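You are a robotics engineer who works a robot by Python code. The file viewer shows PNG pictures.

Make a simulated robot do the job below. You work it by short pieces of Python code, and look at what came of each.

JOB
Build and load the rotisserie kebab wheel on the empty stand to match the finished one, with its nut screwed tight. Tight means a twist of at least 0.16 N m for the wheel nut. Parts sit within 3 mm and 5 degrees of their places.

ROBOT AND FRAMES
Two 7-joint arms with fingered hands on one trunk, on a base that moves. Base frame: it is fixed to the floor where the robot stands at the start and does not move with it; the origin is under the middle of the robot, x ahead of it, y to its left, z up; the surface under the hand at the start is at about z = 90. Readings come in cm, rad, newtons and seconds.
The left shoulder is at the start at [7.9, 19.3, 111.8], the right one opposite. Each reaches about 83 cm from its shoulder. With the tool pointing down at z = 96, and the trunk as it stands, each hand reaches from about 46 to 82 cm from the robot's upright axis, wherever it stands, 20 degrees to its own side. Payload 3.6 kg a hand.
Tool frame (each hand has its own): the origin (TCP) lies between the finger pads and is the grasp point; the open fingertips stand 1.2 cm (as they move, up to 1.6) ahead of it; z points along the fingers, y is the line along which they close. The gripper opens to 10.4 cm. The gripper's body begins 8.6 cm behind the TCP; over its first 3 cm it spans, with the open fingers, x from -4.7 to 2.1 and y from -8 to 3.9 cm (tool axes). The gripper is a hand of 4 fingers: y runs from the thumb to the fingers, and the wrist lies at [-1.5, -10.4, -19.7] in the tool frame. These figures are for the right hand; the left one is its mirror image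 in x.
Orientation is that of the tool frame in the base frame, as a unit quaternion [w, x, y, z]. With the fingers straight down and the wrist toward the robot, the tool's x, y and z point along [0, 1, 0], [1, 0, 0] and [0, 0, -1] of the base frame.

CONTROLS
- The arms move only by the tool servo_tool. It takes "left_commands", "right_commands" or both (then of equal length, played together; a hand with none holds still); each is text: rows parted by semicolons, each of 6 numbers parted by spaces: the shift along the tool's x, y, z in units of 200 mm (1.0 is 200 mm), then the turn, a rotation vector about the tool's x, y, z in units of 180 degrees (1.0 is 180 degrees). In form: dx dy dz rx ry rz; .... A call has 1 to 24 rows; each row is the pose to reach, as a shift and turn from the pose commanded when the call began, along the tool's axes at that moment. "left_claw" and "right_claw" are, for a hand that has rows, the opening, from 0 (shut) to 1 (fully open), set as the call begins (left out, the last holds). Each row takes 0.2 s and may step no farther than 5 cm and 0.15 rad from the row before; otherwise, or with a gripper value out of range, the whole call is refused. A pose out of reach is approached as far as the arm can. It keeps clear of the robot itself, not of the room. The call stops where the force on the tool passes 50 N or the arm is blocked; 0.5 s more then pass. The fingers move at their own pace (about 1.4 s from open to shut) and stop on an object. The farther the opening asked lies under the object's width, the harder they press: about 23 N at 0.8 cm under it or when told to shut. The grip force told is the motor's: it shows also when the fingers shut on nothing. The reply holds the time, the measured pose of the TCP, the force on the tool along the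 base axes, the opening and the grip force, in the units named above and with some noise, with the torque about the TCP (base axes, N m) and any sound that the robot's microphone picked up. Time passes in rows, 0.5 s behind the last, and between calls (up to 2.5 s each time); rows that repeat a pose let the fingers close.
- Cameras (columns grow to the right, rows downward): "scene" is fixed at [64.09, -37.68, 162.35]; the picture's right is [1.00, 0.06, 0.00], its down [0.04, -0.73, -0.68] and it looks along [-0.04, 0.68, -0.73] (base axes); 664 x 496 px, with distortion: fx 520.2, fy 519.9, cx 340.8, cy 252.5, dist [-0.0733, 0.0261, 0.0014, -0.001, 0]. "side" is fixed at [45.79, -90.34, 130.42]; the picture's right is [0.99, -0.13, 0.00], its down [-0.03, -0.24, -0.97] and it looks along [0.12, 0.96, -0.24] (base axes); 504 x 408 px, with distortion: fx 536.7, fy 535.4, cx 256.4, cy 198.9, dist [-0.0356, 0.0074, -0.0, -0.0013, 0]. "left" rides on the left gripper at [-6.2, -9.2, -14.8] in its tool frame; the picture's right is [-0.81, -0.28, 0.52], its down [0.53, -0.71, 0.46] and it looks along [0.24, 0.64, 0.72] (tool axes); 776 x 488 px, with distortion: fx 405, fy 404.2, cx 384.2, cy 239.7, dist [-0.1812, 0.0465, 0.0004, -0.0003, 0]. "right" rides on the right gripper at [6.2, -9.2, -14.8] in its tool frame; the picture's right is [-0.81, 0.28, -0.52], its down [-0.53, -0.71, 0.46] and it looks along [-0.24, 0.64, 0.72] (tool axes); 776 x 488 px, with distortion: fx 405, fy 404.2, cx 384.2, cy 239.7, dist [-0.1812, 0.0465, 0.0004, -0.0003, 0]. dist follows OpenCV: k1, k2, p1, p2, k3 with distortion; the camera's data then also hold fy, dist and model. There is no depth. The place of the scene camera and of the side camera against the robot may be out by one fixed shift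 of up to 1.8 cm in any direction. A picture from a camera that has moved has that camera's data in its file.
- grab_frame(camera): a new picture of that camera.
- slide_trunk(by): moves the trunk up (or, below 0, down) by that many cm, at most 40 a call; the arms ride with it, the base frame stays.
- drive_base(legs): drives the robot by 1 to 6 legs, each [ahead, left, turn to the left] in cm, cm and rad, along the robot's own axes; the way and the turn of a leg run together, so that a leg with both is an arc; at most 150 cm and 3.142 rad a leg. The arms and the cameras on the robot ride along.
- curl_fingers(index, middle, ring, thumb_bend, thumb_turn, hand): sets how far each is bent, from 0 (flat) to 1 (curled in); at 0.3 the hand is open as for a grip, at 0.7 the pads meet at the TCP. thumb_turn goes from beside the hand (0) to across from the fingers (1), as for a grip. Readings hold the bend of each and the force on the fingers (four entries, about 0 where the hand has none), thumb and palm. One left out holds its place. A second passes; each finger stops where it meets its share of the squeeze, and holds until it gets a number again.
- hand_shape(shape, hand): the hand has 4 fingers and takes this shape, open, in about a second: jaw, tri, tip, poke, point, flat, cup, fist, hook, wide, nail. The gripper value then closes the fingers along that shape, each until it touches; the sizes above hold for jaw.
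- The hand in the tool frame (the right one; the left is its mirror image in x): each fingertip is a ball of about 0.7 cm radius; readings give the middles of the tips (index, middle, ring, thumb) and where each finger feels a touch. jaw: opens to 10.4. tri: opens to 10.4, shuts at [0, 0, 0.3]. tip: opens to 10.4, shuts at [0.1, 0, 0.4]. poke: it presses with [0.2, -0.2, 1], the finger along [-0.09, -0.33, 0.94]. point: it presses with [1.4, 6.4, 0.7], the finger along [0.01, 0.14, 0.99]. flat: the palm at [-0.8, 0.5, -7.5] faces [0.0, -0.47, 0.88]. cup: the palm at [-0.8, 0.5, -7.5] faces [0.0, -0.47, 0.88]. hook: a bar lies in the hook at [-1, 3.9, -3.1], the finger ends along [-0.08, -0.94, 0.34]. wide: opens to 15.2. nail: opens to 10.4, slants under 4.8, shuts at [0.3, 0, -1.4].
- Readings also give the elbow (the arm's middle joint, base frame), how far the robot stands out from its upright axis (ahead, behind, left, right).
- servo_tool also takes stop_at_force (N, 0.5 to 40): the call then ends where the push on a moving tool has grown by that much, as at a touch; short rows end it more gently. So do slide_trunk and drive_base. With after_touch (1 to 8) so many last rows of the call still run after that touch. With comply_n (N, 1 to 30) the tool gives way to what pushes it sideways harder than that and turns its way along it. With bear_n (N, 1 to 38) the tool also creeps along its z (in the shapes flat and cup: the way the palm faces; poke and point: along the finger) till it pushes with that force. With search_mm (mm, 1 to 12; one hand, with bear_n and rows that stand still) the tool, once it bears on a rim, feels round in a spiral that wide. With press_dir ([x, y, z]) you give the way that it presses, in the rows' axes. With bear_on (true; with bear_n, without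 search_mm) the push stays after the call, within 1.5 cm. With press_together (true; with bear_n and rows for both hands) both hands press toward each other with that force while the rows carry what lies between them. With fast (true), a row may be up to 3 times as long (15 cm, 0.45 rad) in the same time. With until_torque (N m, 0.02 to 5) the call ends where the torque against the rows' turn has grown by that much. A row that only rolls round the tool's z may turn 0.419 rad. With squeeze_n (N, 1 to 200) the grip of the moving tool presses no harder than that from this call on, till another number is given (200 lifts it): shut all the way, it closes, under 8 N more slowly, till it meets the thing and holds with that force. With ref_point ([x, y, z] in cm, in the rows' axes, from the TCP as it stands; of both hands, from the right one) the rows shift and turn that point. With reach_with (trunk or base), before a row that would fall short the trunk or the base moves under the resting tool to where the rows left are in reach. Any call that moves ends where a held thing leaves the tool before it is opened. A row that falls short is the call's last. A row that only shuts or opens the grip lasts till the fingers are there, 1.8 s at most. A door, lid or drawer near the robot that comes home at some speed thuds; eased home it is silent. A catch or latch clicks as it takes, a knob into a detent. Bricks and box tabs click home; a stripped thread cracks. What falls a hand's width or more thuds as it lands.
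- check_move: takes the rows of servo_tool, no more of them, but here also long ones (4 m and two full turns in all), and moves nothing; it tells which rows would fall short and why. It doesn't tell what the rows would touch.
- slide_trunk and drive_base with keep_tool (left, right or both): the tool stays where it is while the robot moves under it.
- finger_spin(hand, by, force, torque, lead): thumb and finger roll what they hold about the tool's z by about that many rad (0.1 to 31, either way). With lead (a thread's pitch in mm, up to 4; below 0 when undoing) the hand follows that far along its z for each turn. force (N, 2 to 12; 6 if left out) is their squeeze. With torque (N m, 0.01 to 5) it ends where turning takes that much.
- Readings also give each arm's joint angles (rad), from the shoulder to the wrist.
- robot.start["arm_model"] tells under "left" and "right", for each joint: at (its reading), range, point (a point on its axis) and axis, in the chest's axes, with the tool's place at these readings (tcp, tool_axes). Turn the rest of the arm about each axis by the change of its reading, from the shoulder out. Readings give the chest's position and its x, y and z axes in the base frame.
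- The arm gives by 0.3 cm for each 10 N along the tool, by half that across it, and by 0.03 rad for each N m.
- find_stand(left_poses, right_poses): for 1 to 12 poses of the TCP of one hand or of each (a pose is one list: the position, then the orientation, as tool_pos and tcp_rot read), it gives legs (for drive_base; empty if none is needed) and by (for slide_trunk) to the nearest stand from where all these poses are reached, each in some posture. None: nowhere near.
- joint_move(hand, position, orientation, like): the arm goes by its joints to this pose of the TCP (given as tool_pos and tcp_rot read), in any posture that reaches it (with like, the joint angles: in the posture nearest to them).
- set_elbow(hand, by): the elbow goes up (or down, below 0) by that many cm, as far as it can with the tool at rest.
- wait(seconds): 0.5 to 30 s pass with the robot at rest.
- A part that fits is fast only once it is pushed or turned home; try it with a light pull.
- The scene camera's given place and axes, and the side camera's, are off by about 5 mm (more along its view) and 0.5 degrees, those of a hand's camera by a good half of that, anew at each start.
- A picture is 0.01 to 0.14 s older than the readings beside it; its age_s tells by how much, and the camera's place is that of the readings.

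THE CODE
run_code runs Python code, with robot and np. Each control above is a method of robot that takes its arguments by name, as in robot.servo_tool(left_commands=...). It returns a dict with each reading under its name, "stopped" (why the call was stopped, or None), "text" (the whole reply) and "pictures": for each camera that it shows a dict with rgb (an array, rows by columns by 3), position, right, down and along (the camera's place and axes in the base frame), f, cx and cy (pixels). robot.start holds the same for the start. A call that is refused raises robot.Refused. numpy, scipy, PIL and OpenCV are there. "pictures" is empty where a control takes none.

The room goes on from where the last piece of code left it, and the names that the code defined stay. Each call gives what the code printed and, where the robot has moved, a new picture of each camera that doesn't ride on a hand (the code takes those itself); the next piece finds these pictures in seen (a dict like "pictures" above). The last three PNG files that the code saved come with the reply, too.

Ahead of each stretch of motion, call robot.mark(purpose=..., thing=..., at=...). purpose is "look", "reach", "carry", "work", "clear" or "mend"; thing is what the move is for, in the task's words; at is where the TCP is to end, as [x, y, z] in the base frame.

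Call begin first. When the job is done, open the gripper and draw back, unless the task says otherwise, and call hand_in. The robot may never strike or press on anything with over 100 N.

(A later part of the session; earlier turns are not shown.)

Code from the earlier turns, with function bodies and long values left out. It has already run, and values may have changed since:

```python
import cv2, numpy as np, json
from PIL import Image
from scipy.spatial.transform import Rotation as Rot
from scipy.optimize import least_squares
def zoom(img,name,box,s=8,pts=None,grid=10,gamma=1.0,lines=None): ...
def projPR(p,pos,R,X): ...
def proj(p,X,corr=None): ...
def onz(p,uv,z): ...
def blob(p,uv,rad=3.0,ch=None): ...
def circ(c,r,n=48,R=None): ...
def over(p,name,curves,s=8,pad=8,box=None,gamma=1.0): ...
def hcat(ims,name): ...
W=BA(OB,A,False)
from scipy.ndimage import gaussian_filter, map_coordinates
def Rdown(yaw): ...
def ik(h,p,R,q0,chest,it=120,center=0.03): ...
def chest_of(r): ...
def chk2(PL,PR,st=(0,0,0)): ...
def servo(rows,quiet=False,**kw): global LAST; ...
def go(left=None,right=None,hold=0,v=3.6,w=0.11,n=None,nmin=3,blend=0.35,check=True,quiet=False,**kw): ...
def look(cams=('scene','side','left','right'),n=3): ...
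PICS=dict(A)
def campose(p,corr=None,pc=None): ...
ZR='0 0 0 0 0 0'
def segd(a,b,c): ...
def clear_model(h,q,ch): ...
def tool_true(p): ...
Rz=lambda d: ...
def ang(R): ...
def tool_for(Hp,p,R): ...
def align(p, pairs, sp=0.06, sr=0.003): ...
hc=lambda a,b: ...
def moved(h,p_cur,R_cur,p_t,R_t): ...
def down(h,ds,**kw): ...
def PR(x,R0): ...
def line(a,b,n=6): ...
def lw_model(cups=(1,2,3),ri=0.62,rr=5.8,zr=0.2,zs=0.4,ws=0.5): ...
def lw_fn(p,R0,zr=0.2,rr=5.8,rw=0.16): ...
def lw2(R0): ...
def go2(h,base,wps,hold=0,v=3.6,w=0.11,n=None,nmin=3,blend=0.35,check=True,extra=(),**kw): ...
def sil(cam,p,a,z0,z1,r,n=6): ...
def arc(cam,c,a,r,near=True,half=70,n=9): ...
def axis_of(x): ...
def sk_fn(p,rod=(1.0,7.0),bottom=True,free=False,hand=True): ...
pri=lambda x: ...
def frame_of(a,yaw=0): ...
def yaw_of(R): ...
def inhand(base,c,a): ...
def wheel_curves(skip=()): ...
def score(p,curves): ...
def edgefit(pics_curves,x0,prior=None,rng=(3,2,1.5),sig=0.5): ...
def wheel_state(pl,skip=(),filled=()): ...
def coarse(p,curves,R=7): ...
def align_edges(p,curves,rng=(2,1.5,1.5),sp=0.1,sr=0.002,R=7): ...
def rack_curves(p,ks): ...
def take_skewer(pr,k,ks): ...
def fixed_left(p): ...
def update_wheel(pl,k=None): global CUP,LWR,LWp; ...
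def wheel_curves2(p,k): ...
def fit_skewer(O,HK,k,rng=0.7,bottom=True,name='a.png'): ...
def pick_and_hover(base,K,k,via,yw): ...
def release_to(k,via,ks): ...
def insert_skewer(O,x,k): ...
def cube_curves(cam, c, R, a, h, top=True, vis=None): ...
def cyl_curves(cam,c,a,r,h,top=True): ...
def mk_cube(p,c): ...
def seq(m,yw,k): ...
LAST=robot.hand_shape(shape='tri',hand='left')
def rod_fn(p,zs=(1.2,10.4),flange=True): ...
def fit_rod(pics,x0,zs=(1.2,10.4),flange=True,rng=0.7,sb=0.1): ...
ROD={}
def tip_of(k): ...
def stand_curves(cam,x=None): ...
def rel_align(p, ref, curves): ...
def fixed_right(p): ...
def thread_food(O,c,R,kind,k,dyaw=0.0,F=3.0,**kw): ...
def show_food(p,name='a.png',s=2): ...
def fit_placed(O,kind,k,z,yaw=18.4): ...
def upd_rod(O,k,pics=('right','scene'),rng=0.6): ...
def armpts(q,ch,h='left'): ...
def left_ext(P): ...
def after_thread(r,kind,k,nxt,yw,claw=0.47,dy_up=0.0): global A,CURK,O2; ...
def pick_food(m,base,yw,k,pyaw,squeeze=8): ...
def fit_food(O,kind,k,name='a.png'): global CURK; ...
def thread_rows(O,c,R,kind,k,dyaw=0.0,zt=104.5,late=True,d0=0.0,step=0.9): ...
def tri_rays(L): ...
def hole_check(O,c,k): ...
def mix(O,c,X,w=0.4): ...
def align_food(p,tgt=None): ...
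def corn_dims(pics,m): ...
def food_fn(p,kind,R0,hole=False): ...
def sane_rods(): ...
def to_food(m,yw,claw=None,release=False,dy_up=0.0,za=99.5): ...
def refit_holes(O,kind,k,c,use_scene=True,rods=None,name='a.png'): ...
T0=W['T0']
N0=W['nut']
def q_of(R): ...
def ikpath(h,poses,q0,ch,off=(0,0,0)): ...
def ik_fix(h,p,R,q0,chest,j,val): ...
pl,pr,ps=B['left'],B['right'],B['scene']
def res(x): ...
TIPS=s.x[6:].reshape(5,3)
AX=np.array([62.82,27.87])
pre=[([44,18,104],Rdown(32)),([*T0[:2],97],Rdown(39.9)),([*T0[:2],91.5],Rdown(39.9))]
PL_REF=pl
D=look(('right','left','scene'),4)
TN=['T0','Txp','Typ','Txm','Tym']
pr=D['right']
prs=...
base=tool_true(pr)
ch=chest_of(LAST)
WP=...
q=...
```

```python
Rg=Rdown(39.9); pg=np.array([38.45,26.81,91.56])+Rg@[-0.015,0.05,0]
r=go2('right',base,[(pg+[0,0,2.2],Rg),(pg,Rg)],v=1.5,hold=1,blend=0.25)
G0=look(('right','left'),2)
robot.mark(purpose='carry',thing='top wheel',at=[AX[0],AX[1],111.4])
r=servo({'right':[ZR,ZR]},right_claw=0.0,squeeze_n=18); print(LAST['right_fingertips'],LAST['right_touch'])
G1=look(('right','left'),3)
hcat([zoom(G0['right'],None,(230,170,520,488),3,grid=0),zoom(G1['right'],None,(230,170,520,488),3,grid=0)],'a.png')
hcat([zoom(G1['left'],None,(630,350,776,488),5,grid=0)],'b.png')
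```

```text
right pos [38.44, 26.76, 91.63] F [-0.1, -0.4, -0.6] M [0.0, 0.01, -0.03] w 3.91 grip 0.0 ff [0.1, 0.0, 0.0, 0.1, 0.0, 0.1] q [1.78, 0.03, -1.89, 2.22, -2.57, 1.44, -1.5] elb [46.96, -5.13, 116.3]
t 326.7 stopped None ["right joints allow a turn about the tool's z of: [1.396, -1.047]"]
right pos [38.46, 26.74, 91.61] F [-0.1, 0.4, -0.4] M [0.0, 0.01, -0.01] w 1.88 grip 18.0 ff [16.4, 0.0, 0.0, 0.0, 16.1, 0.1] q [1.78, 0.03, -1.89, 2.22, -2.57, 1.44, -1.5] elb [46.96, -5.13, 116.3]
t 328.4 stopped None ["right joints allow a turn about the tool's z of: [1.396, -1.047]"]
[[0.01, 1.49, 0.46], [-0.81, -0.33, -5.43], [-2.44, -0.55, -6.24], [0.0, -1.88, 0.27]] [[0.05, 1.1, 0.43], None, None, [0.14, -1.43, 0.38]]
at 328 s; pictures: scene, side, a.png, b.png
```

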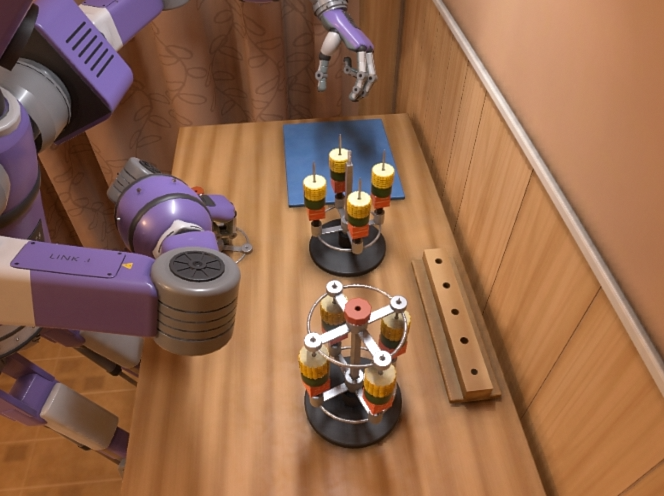

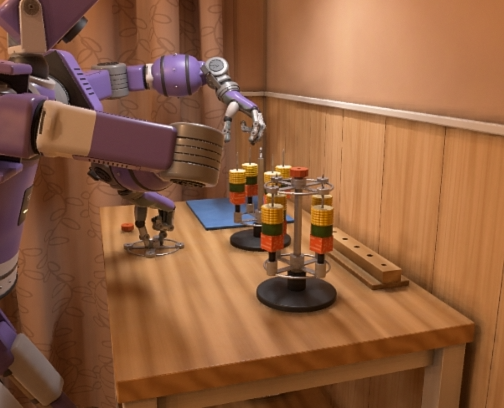

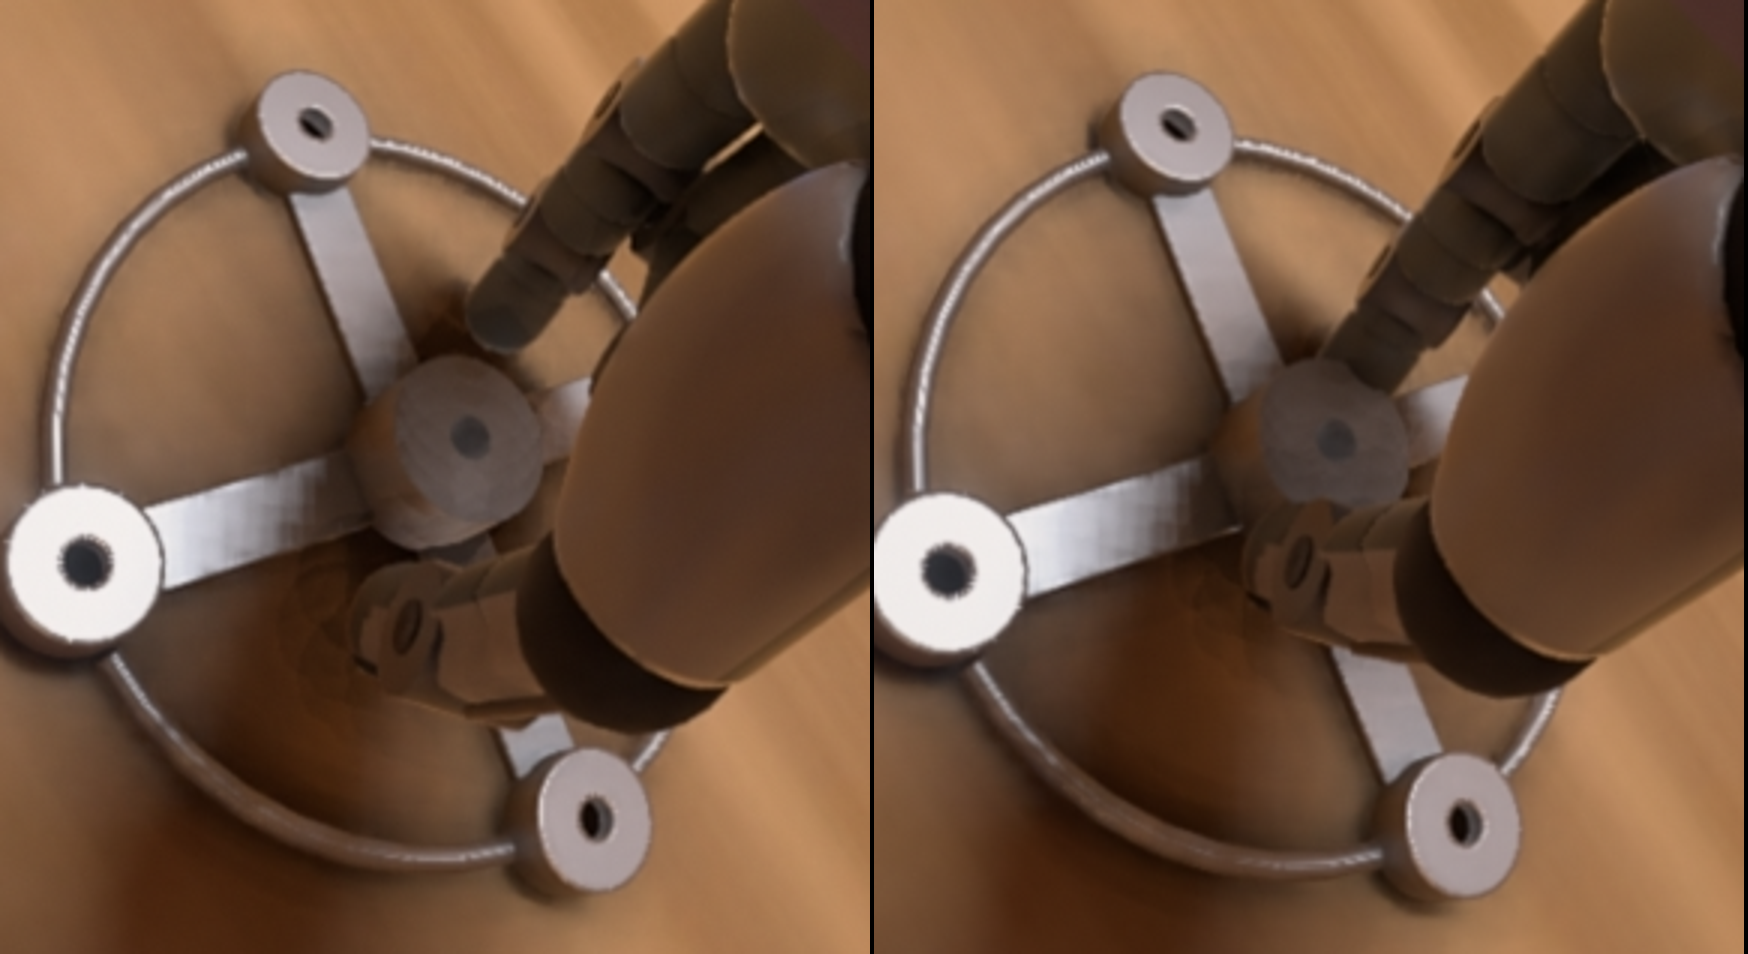

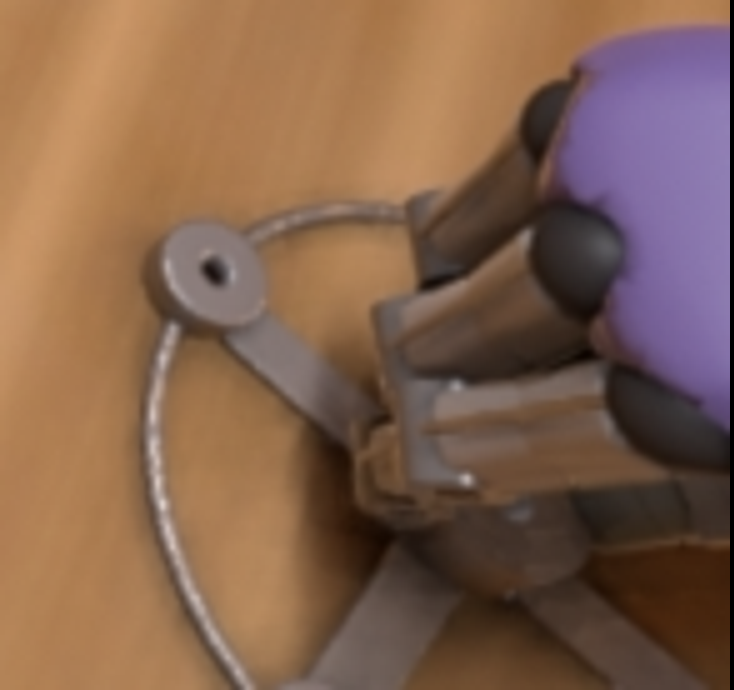

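```python
hub_t=np.array([0.03,-0.18,0])
Rp=Rdown(-26.6); pp=np.r_[AX,115.0]-Rp@hub_t
wps=[(pg+[0,0,3.6],Rg),([44.5,24.5,101],Rdown(37)),([46,24.5,115],Rdown(22)),([54,26,116.3],Rdown(-3)),(pp+[0,0,1.0],Rp),(pp,Rp)]
r=go2('right',(pg,Rg),wps,v=3.0,w=0.1,hold=1,blend=0.3)
E=look(('right','left','scene','side'),6)
Image.fromarray(E['right']['rgb']).resize((1164,732),Image.BICUBIC).save('a.png'); zoom(E['left'],'b.png',(440,20,720,260),4)
print(LAST['right_fingertips'],LAST['right_touch'])
```

```text
right pos [63.05, 27.71, 115.06] F [1.0, 0.5, -0.4] M [0.01, -0.01, -0.01] w 1.7 grip 17.8 ff [16.0, 0.0, 0.0, 0.0, 15.9, 0.0] q [2.34, -0.26, -1.65, 1.12, -1.8, 1.73, -1.38] elb [43.87, 3.43, 133.28]
t 333.0 stopped None ["right joints allow a turn about the tool's z of: [0.175, -1.396]"]
[[0.3, 1.48, 0.4], [-0.73, -0.17, -5.79], [-2.43, -0.41, -6.69], [0.0, -1.88, 0.27]] [[0.3, 1.06, 0.38], None, None, [0.09, -1.43, 0.31]]
at 333 s; pictures: scene, side, a.png, b.png
```

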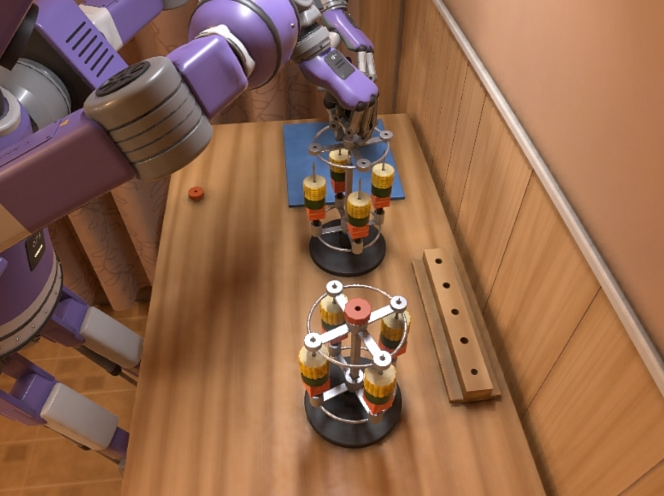

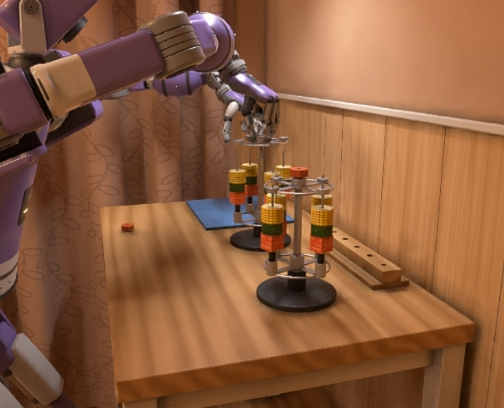

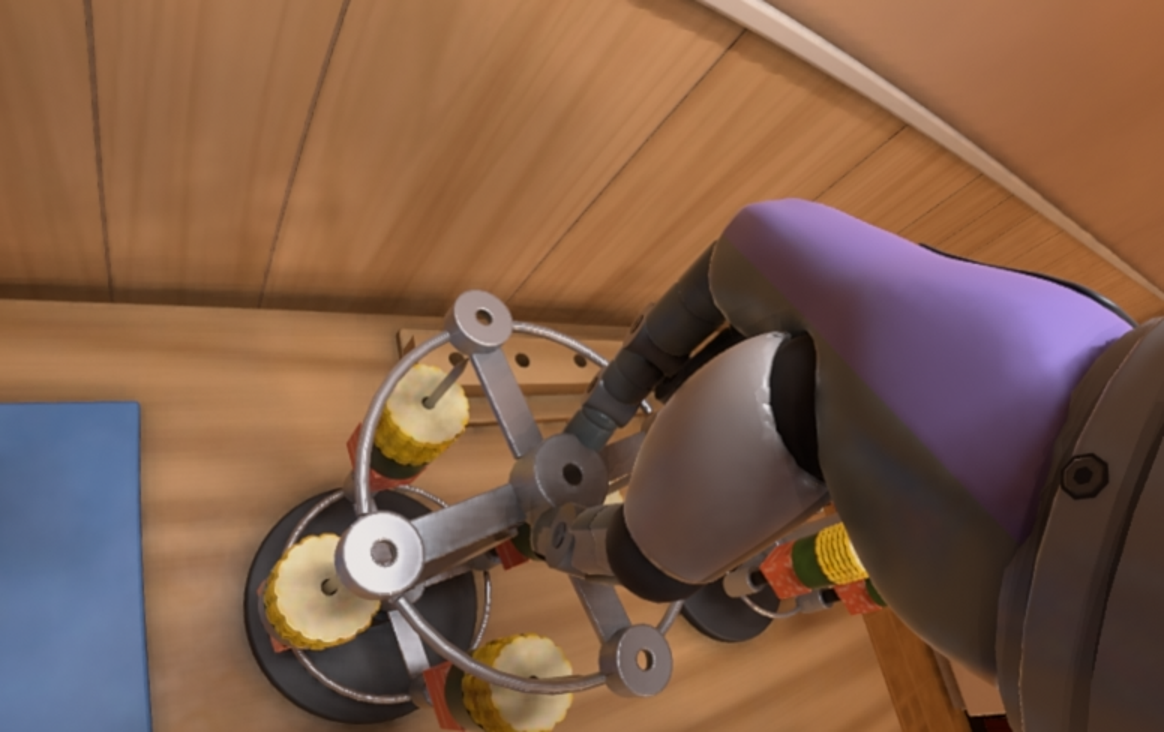

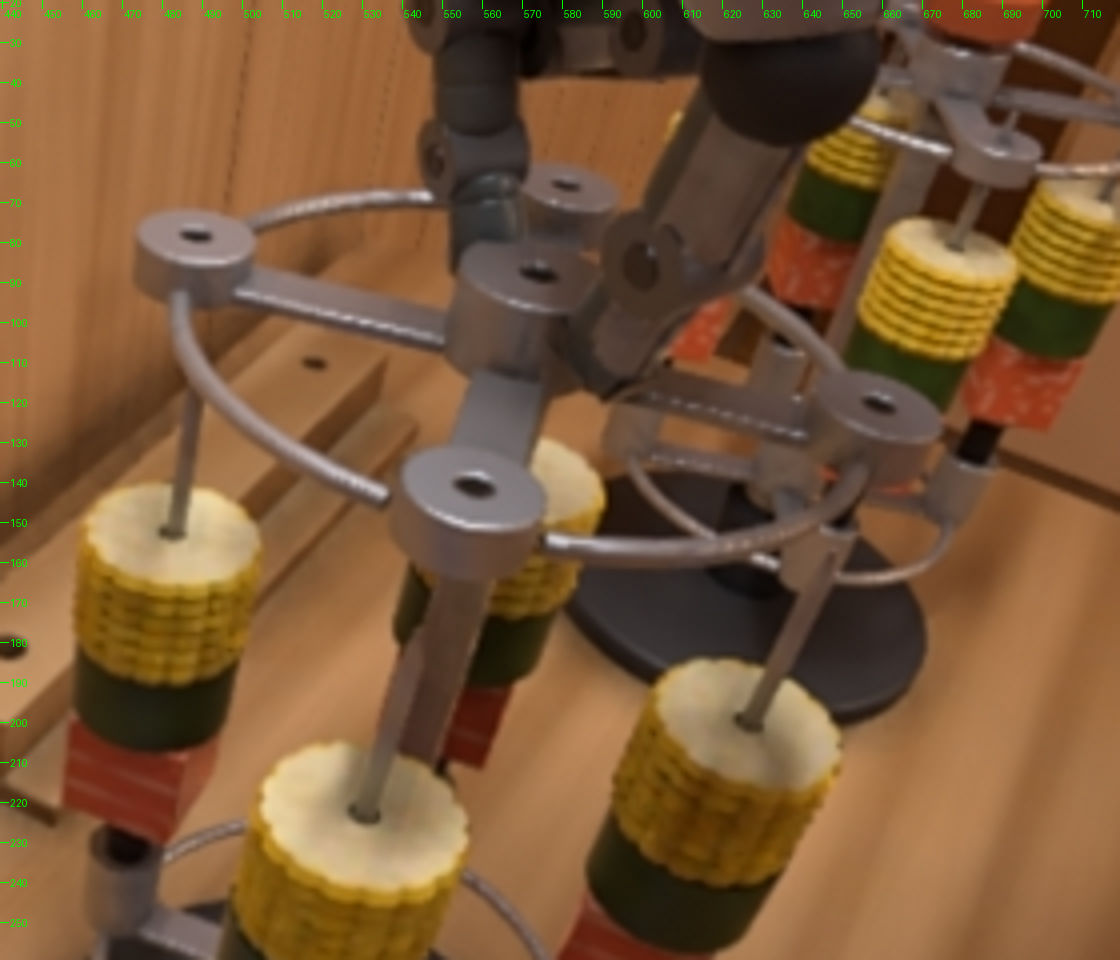

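```python
def static_left():
    cam=campose(PL_REF)[0]; cv=[]
    c=np.array([*W['stand'][:2],90.3]); cv.append(arc(cam,c,np.array([0,0,1.]),7.08,True,80,30))
    for n in ('rk1','rk2'): cv.append((circ(W[n],0.55,16),0))
    mc=np.array([*W['Rnut'][:2],90.3]); cv.append(arc(cam,mc+[0.1,-0.1,0],np.array([0,0,1.]),7.08,True,70,24))
    return cv
def assembly_curves(p):
    cam=campose(p)[0]; cv=[]
    for k in range(4):
        a=axis_of(ROD[k]); c=TIPS[k]-a*(TIPS[k][2]-107.72)
        cv+=sil(cam,c,a,0.4,2.6,0.2,8)
    return cv
LC=static_left()+assembly_curves(PL_REF)
def fixed_left(p,curves=None):
    d,md=rel_align(p,PL_REF,curves or LC); print('left shift px',(proj(p,W['stand'])-proj(PL_REF,W['stand'])).round(2),(proj(p,TIPS[4])-proj(PL_REF,TIPS[4])).round(2),md); return p
pl=fixed_left(E['left']); pr=E['right']; ps=E['scene']
def wheel_pts(c,R): return np.array([c+R@[5.81*np.cos(a),5.81*np.sin(a),-0.72] for a in np.radians([0,90,180,270])]+[c])
def wheel_fn(p,R0,which):
    def fn(x):
        c,R=PR(x,R0); P=wheel_pts(c,R); cv=[]
        for i in which:
            cv+=[(circ(P[i],1.0 if i<4 else 1.25,24,R),0),(circ(P[i],0.28 if i<4 else 0.33,12,R),0)]
        return cv
    return fn
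HL=[blob(pl,u,6) for u in [(488,78.3),(558,140.8),(659,120),(581,65.5),(574,87.5)]]
pr['pc']=np.zeros(6); tp,tR=tool_true(pr); c0=tp+tR@[0.15,-0.18,-0.1]; R0=Rz(18.4)
print(np.round(HL,1),proj(pl,wheel_pts(c0,R0)).round(1),proj(pr,wheel_pts(c0,R0)).round(1),proj(ps,wheel_pts(c0,R0)).round(1))
hcat([over(pl,None,[q for q,_ in LC]+[circ(t,0.05,6) for t in TIPS],2),zoom(ps,None,(300,115,400,185),8)],'a.png')
```

```text
left shift px [[0.35 0.13]] [[0.47 0.1 ]] 0.24
[[488.7  78.7]
 [558.2 141.4]
 [659.2 121.1]
 [580.6  67.2]
 [574.7  88.4]] [[494.   79. ]
 [555.2 144.1]
 [663.2 126.6]
 [590.1  68.3]
 [578.3  90.8]] [[330.3 213.2]
 [253.  361.2]
 [424.6 446.4]
 [457.  296.1]
 [382.4 318.6]] [[384.3 135.9]
 [338.9 121. ]
 [312.1 147.1]
 [359.6 163.9]
 [348.8 137.5]]
at 333 s; pictures: a.png
```

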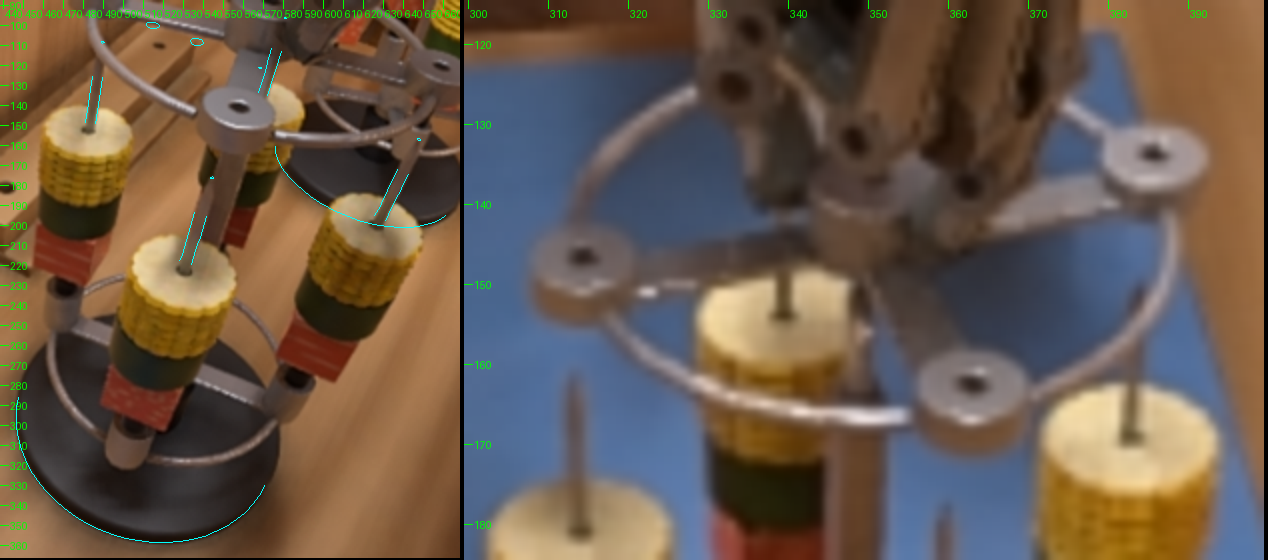

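```python
import cv2
def lk_align(p,ref,XS,win=21,quiet=False):
    g=lambda q:(lambda a:np.clip(128+ (a-gaussian_filter(a,8))/(gaussian_filter(a,8)+10)*200,0,255).astype(np.uint8))(q['rgb'].astype(float).mean(2))
    u0=proj(ref,np.array(XS)).astype(np.float32)
    u1,stt,err=cv2.calcOpticalFlowPyrLK(g(ref),g(p),u0.reshape(-1,1,2),None,winSize=(win,win),maxLevel=1,criteria=(3,50,0.001)); u1=u1.reshape(-1,2)
    for k in ('position','right','down','along','R0'): p[k]=ref[k]
    pc0=ref['pc'].copy()
    def res(x):
        pos,R=campose(p,None,pc0+x); return np.r_[(projPR(p,pos,R,np.array(XS))-u1).ravel()/0.15,x[:3]/0.08,x[3:]/0.002]
    p['pc']=np.zeros(6); s=least_squares(res,np.zeros(6),loss='cauchy',x_scale=[.05]*3+[.002]*3); p['pc']=pc0+s.x
    if not quiet: print('lk flow',(u1-u0).round(2).tolist(),'-> shift at stud',(proj(p,TIPS[4])-proj(ref,TIPS[4])).round(2))
    return p
XSL=[onz(PL_REF,uv,z)[0] if np.ndim(onz(PL_REF,uv,z))>1 else onz(PL_REF,uv,z) for uv,z in [((441,182),93.7),((420,197),91),((543,452),91),((470,335),90.5),((548,350),90.5),((503,310),97),((580,285),97),((470,240),97),((660,190),90.5),((716,75),107),((750,140),90.2),((130,130),112)]][:11]
pl=lk_align(E['left'],PL_REF,XSL)
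HR=[blob(pr,u,r_) for u,r_ in [((322.7,210.5),8),((255.8,367.5),11),((428.5,440),9),((381.3,316),9)]]
HS=[blob(ps,u,2.8) for u in [(385.7,133.6),(314.4,146.6),(363,162.5)]]
print(np.round(HR,1),np.round(HS,1))
def fit_wheel(pl,pr,ps,x0,tR,wl=(0,1,2,4),wr=(0,1,2,4),ws=(0,2,3),name='a.png',rng=(2.5,2,1.5,1.5)):
    R0=Rz(18.4); fr=wheel_fn(pr,R0,wr); pos=campose(pr)[0]
    fnr=lambda x:[((c-pos)@Rot.from_rotvec(x[9:12]).as_matrix()+pos-x[6:9],pol) for c,pol in fr(x[:6])]
    fs=[(pl,wheel_fn(pl,R0,wl)),(pr,fnr),(ps,wheel_fn(ps,R0,ws))]
    x,sd,md=edgefit(fs,x0,prior=lambda x:np.r_[x[6:9]/0.15,x[9:12]/0.003]*2,rng=rng)
    hcat([over(pl,None,[q for q,_ in fs[0][1](x)],3),over(pr,None,[q for q,_ in fnr(x)],2),over(ps,None,[q for q,_ in fs[2][1](x)],6)],name)
    return x,md
def res(x):
    P=wheel_pts(*PR(x,Rz(18.4)))
    return np.r_[(proj(pl,P[[0,1,2,4]])-np.array(HL)[[0,1,2,4]]).ravel()/0.4,(proj(ps,P[[0,2,3]])-HS).ravel()/0.3,(proj(pr,P[[0,1,2,4]]-x[6:9])-HR).ravel()/0.8,x[6:9]/0.15]
s=least_squares(res,np.r_[c0,0,0,0,0,0,0]); print(s.x.round(3),abs(s.fun).max())
xw,md=fit_wheel(pl,pr,ps,np.r_[s.x,0,0,0],tR)
wc,wR=PR(xw,Rz(18.4)); print('hub top',wc.round(2),ang(wR),md,'right shift',xw[6:].round(3),'tool',ang(tR@Rdown(0).T))
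print('holes-tips',(wheel_pts(wc,wR)-TIPS).round(2))
```

```text
lk flow [[0.2800000011920929, -0.03999999910593033], [0.28999999165534973, 0.029999999329447746], [0.6100000143051147, 0.3799999952316284], [0.25999999046325684, 0.23999999463558197], [0.46000000834465027, 0.3799999952316284], [0.4699999988079071, 0.41999998688697815], [0.6800000071525574, 0.019999999552965164], [0.30000001192092896, -0.10999999940395355], [0.10999999940395355, 0.2800000011920929], [0.44999998807907104, -0.3400000035762787], [0.27000001072883606, 0.05000000074505806]] -> shift at stud [[ 0.74 -0.31]]
[[322.3 210.7]
 [256.6 368. ]
 [432.  439.5]
 [381.3 316.2]] [[385.7 133.7]
 [314.4 146.6]
 [363.  162.6]]
[ 62.949  28.192 115.22    0.018   0.009   0.066   0.153   0.101  -0.016] 2.210880194005351
hub top [ 62.95  28.17 115.22] [22.09  0.36  0.8 ] 0.49 right shift [ 0.149  0.063  0.045  0.001 -0.001 -0.002] tool [-26.53  -0.22  -0.36]
holes-tips [[-0.    0.68  2.66]
 [-0.24  0.14  2.75]
 [ 0.28  0.03  2.74]
 [ 0.48  0.46  2.61]
 [ 0.12  0.28  2.6 ]]
at 333 s; pictures: a.png
```

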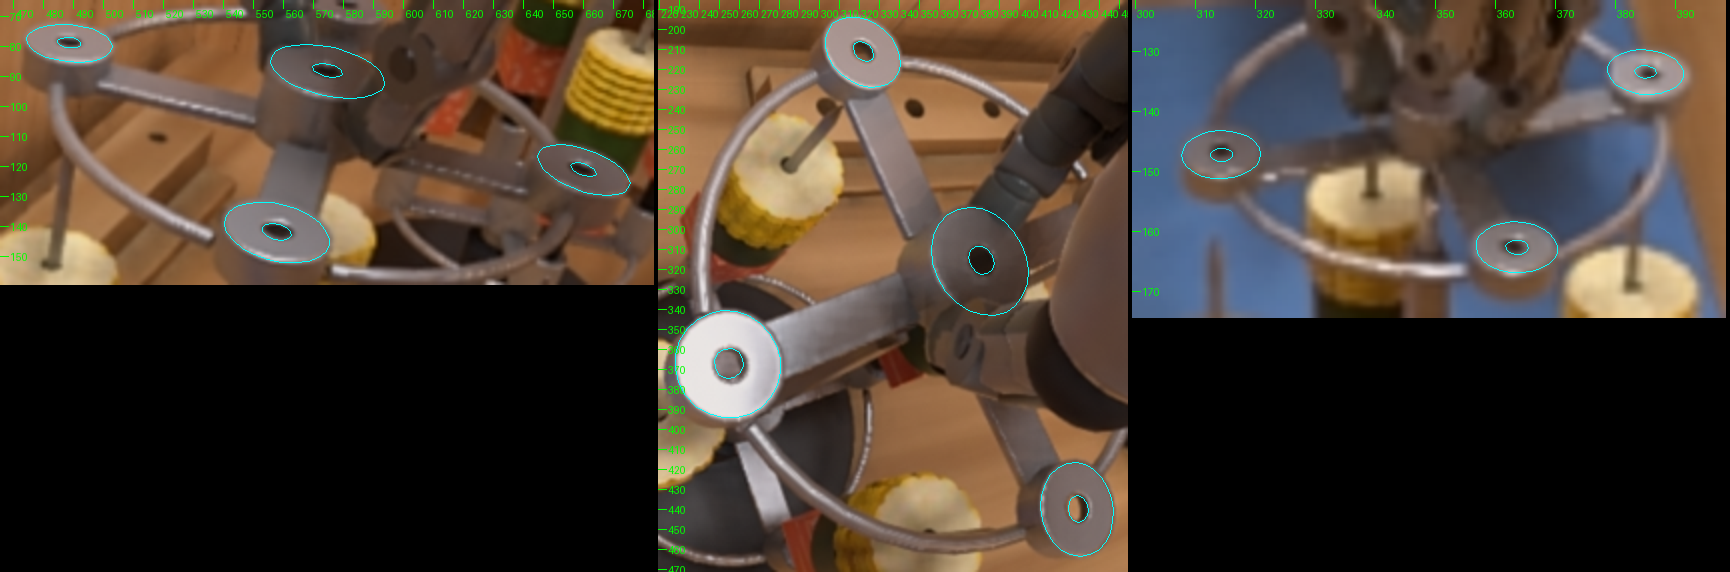

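```python
base=(tp+xw[6:9],tR); H=(tR.T@(wc-base[0]),tR.T@wR)
ax_up=np.array([-0.001,-0.008,1.]); ax_up/=np.linalg.norm(ax_up)   # the skewers' mean lean
Rw=frame_of(ax_up*0.5+np.array([0,0,0.5]),18.42)
cen=np.r_[0.5*(TIPS[:4,:2].mean(0)+TIPS[4,:2])]
p1,R1=tool_for(H,np.r_[cen,114.55],Rw)
robot.mark(purpose='carry',thing='top wheel',at=[p1[0],p1[1],111.5])
r=go2('right',base,[(p1,R1)],n=4,hold=1,squeeze_n=12)
def meas_wheel(cg,Rg_,**kw):
    global E,pl,pr,ps,tp,tR,xw,wc,wR
    E=look(('right','left','scene'),6); pl=lk_align(E['left'],PL_REF,XSL,quiet=True); pr=E['right']; ps=E['scene']; pr['pc']=np.zeros(6); tp,tR=tool_true(pr)
    x0=np.r_[cg,Rot.from_matrix(Rg_@Rz(18.4).T).as_rotvec(),cg-(tp+tR@H[0]),0,0,0]
    xw,md=fit_wheel(pl,pr,ps,x0,tR,rng=(4,3,2,1.5,1.5),**kw); wc,wR=PR(xw,Rz(18.4))
    print('hub top',wc.round(2),ang(wR),md,'right shift',xw[6:].round(3),'in hand',(tR.T@(wc-tp-xw[6:9])).round(2),ang(Rdown(0)@tR.T@wR))
    print('holes-tips',(wheel_pts(wc,wR)-TIPS).round(2).tolist()); print(LAST['right_fingertips'],LAST['right_touch'])
print('before: in hand',H[0].round(2),ang(Rdown(0)@H[1]))
meas_wheel(np.r_[cen,114.55],Rw)
zoom(E['left'],'b.png',(440,40,720,230),4)
```

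```text
right pos [62.74, 27.67, 114.39] F [0.1, 0.5, -0.6] M [0.0, -0.02, -0.02] w 1.78 grip 12.3 ff [12.0, 0.0, 0.0, 0.0, 12.0, 0.0] q [2.33, -0.27, -1.67, 1.1, -1.8, 1.75, -1.33] elb [43.95, 4.22, 133.25]
t 334.2 stopped None ["right joints allow a turn about the tool's z of: [0.175, -1.571]"]
before: in hand [ 0.27 -0.13 -0.17] [48.61  1.03  0.78]
hub top [ 62.98  27.67 114.39] [17.28  2.39 -1.56] 0.35 right shift [ 0.109 -0.091 -0.05  -0.001 -0.     0.   ] in hand [ 0.36 -0.01 -0.12] [47.03  2.01 -1.95]
holes-tips [[0.16, -0.31, 1.55], [0.22, -0.22, 1.76], [0.13, -0.03, 2.19], [0.02, -0.23, 1.95], [0.15, -0.22, 1.77]]
[[0.0, 1.45, 0.45], [-0.73, -0.17, -5.79], [-2.43, -0.41, -6.69], [0.29, -1.93, 0.26]] [[0.08, 1.13, 0.42], None, None, [0.47, -1.51, 0.31]]
at 334 s; pictures: scene, side, a.png, b.png
```

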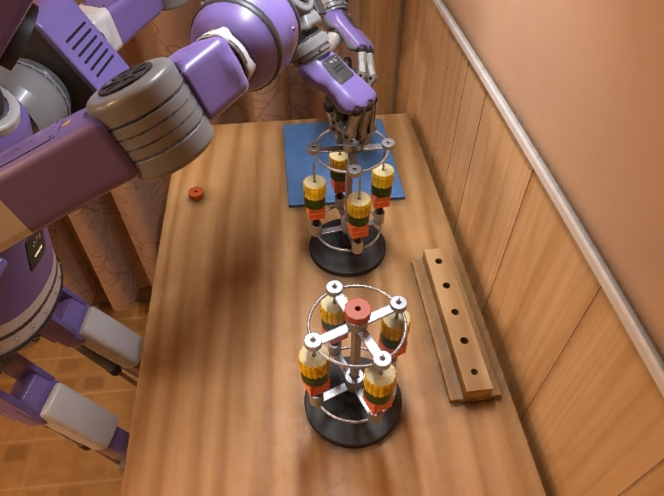

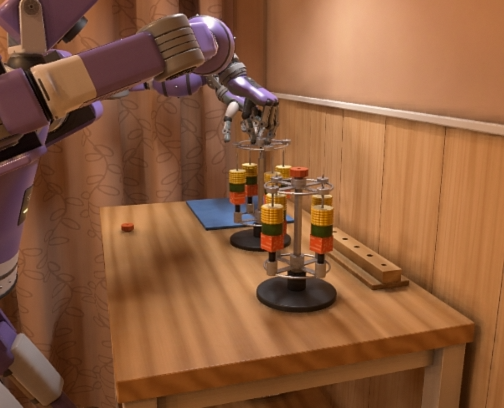

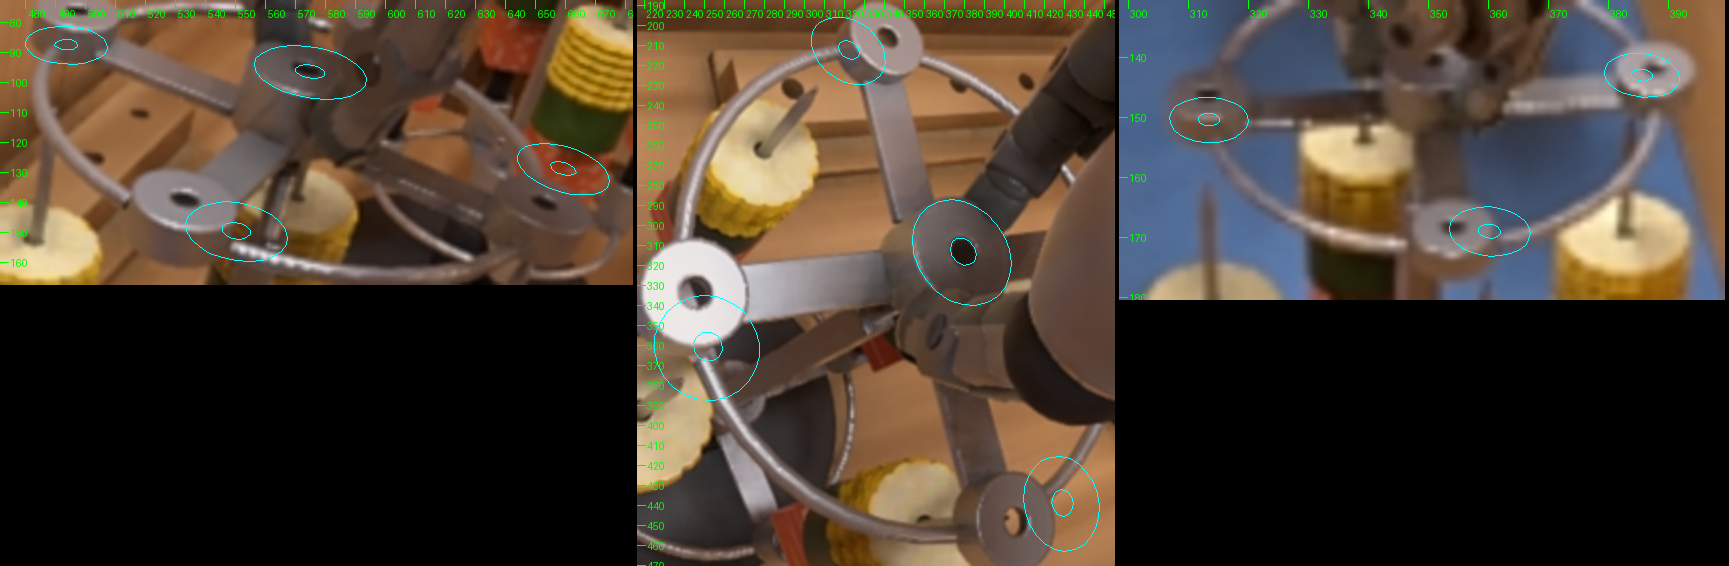

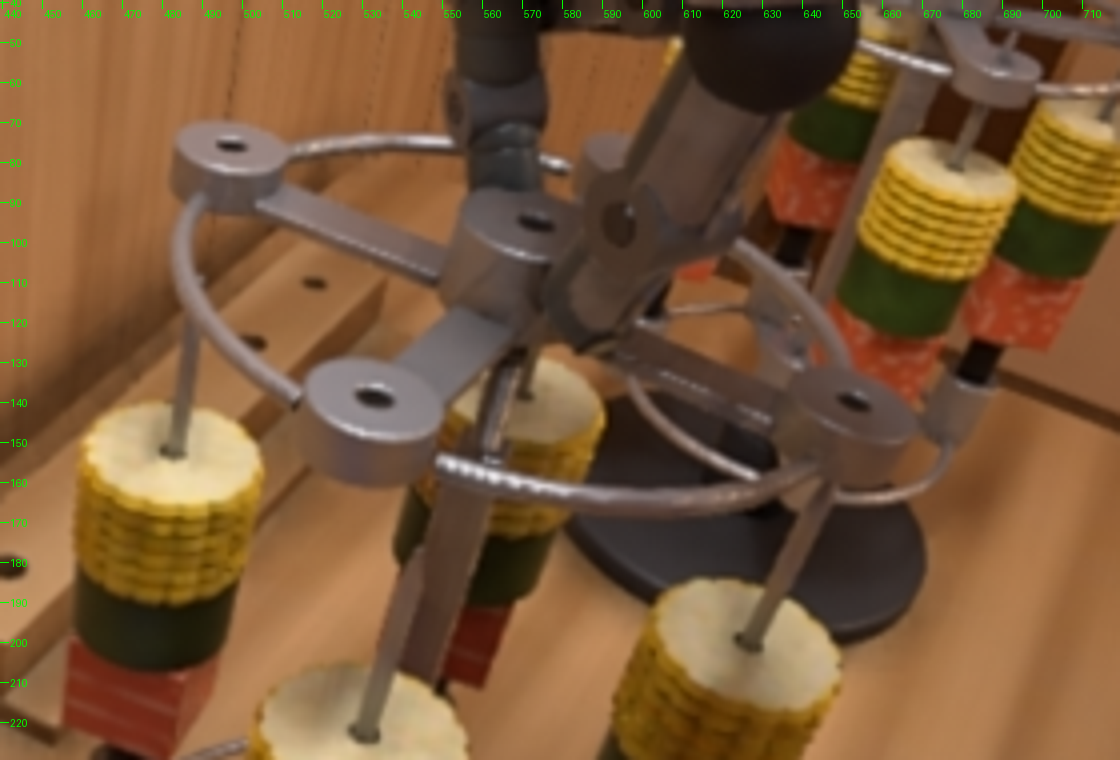

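```python
def fit_wheel_pts(HL,il,HR,ir,HS,is_,cg):
    def res(x):
        P=wheel_pts(*PR(x,Rz(18.4)))
        return np.r_[(proj(pl,P[list(il)])-np.array(HL)).ravel()/0.4,(proj(ps,P[list(is_)])-np.array(HS)).ravel()/0.3,(proj(pr,P[list(ir)]-x[6:9])-np.array(HR)).ravel()/1.0,x[6:9]/0.15]
    s=least_squares(res,np.r_[cg,0,0,0,0,0,0]); print('pts fit',s.x.round(3),abs(s.fun).max().round(1)); return np.r_[s.x,0,0,0]
def report():
    print('hub top',wc.round(2),ang(wR),'right shift',xw[6:].round(3),'in hand',(tR.T@(wc-tp-xw[6:9])).round(2),ang(Rdown(0)@tR.T@wR))
    print('holes-tips',(wheel_pts(wc,wR)-TIPS).round(2).tolist())
HL=[blob(pl,u,6) for u in [(497.3,75.8),(533,138.8),(652.7,139.8),(573,95)]]
HR=[(339,207),(243.5,334),(403,448),(377,313)]
HS=[blob(ps,u,2.8) for u in [(387.8,141.8),(312.7,146),(353.7,168.2)]]
x0=fit_wheel_pts(HL,(0,1,2,4),HR,(0,1,2,4),HS,(0,2,3),wc)
xw,md=fit_wheel(pl,pr,ps,x0,tR); wc,wR=PR(xw,Rz(18.4)); print(md); report()
E2=look(('right','left'),2); print(abs(E2['right']['rgb'].astype(float)-E['right']['rgb']).mean())
```

```text
pts fit [ 62.961  27.978 114.578   0.039  -0.017  -0.187   0.098   0.097   0.184] 1.2
0.36
hub top [ 62.97  27.97 114.58] [ 7.66 -1.19  1.85] right shift [ 0.119  0.141  0.068  0.001 -0.001  0.001] in hand [ 0.41 -0.06 -0.2 ] [37.34  0.59  2.79]
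holes-tips [[0.41, -0.92, 2.17], [1.21, 0.33, 2.2], [-0.05, 1.26, 1.96], [-0.89, -0.1, 1.9], [0.14, 0.08, 1.97]]
1.563353825136612
at 334 s; pictures: a.png
```

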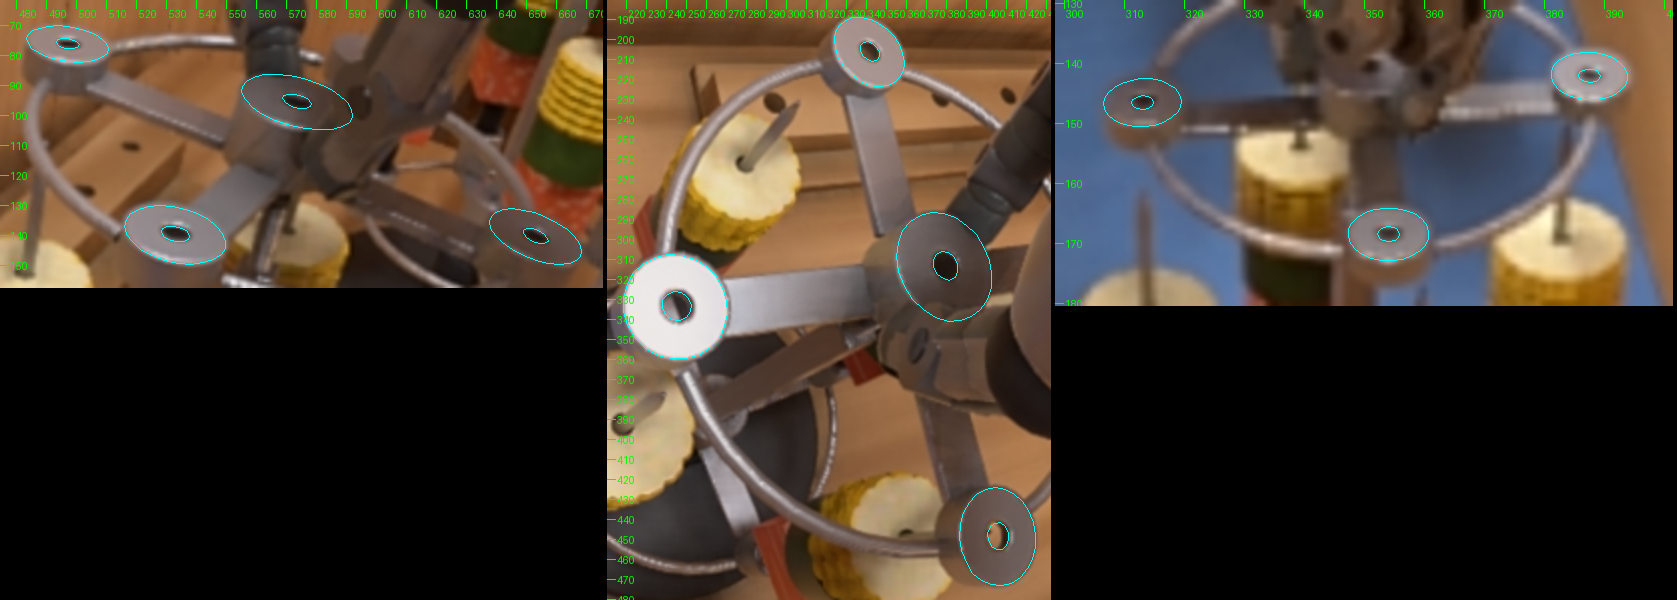

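```python
base=(tp+xw[6:9],tR); H=(tR.T@(wc-base[0]),tR.T@wR)
p1,R1=tool_for(H,np.r_[cen,114.5],Rw)
robot.mark(purpose='carry',thing='top wheel',at=[p1[0],p1[1],111.5])
r=go2('right',base,[(p1,R1)],n=5,hold=1)
meas_wheel(np.r_[cen,114.5],Rw)
zoom(E['left'],'b.png',(440,40,720,230),4)
```

```text
right pos [62.67, 27.47, 114.34] F [1.0, -0.5, -1.5] M [-0.01, 0.0, -0.02] w 1.76 grip 11.9 ff [11.6, 0.1, 0.0, 0.1, 11.4, 0.1] q [2.33, -0.21, -1.66, 1.2, -1.82, 1.68, -1.46] elb [44.37, 2.32, 133.63]
t 335.4 stopped None ["right joints allow a turn about the tool's z of: [0.175, -1.396]"]
hub top [ 62.85  27.74 114.36] [17.5   2.65 -1.61] 0.4 right shift [ 0.026 -0.043  0.081 -0.001 -0.     0.001] in hand [ 0.48  0.01 -0.05] [36.84  2.55 -0.24]
holes-tips [[0.01, -0.23, 1.5], [0.06, -0.16, 1.74], [-0.0, 0.02, 2.19], [-0.1, -0.16, 1.92], [0.02, -0.15, 1.75]]
[[0.0, 1.45, 0.45], [-0.73, -0.17, -5.79], [-2.43, -0.41, -6.69], [0.1, -1.9, 0.33]] [[0.07, 1.07, 0.39], None, None, [0.14, -1.41, 0.28]]
at 335 s; pictures: scene, side, a.png, b.png
```

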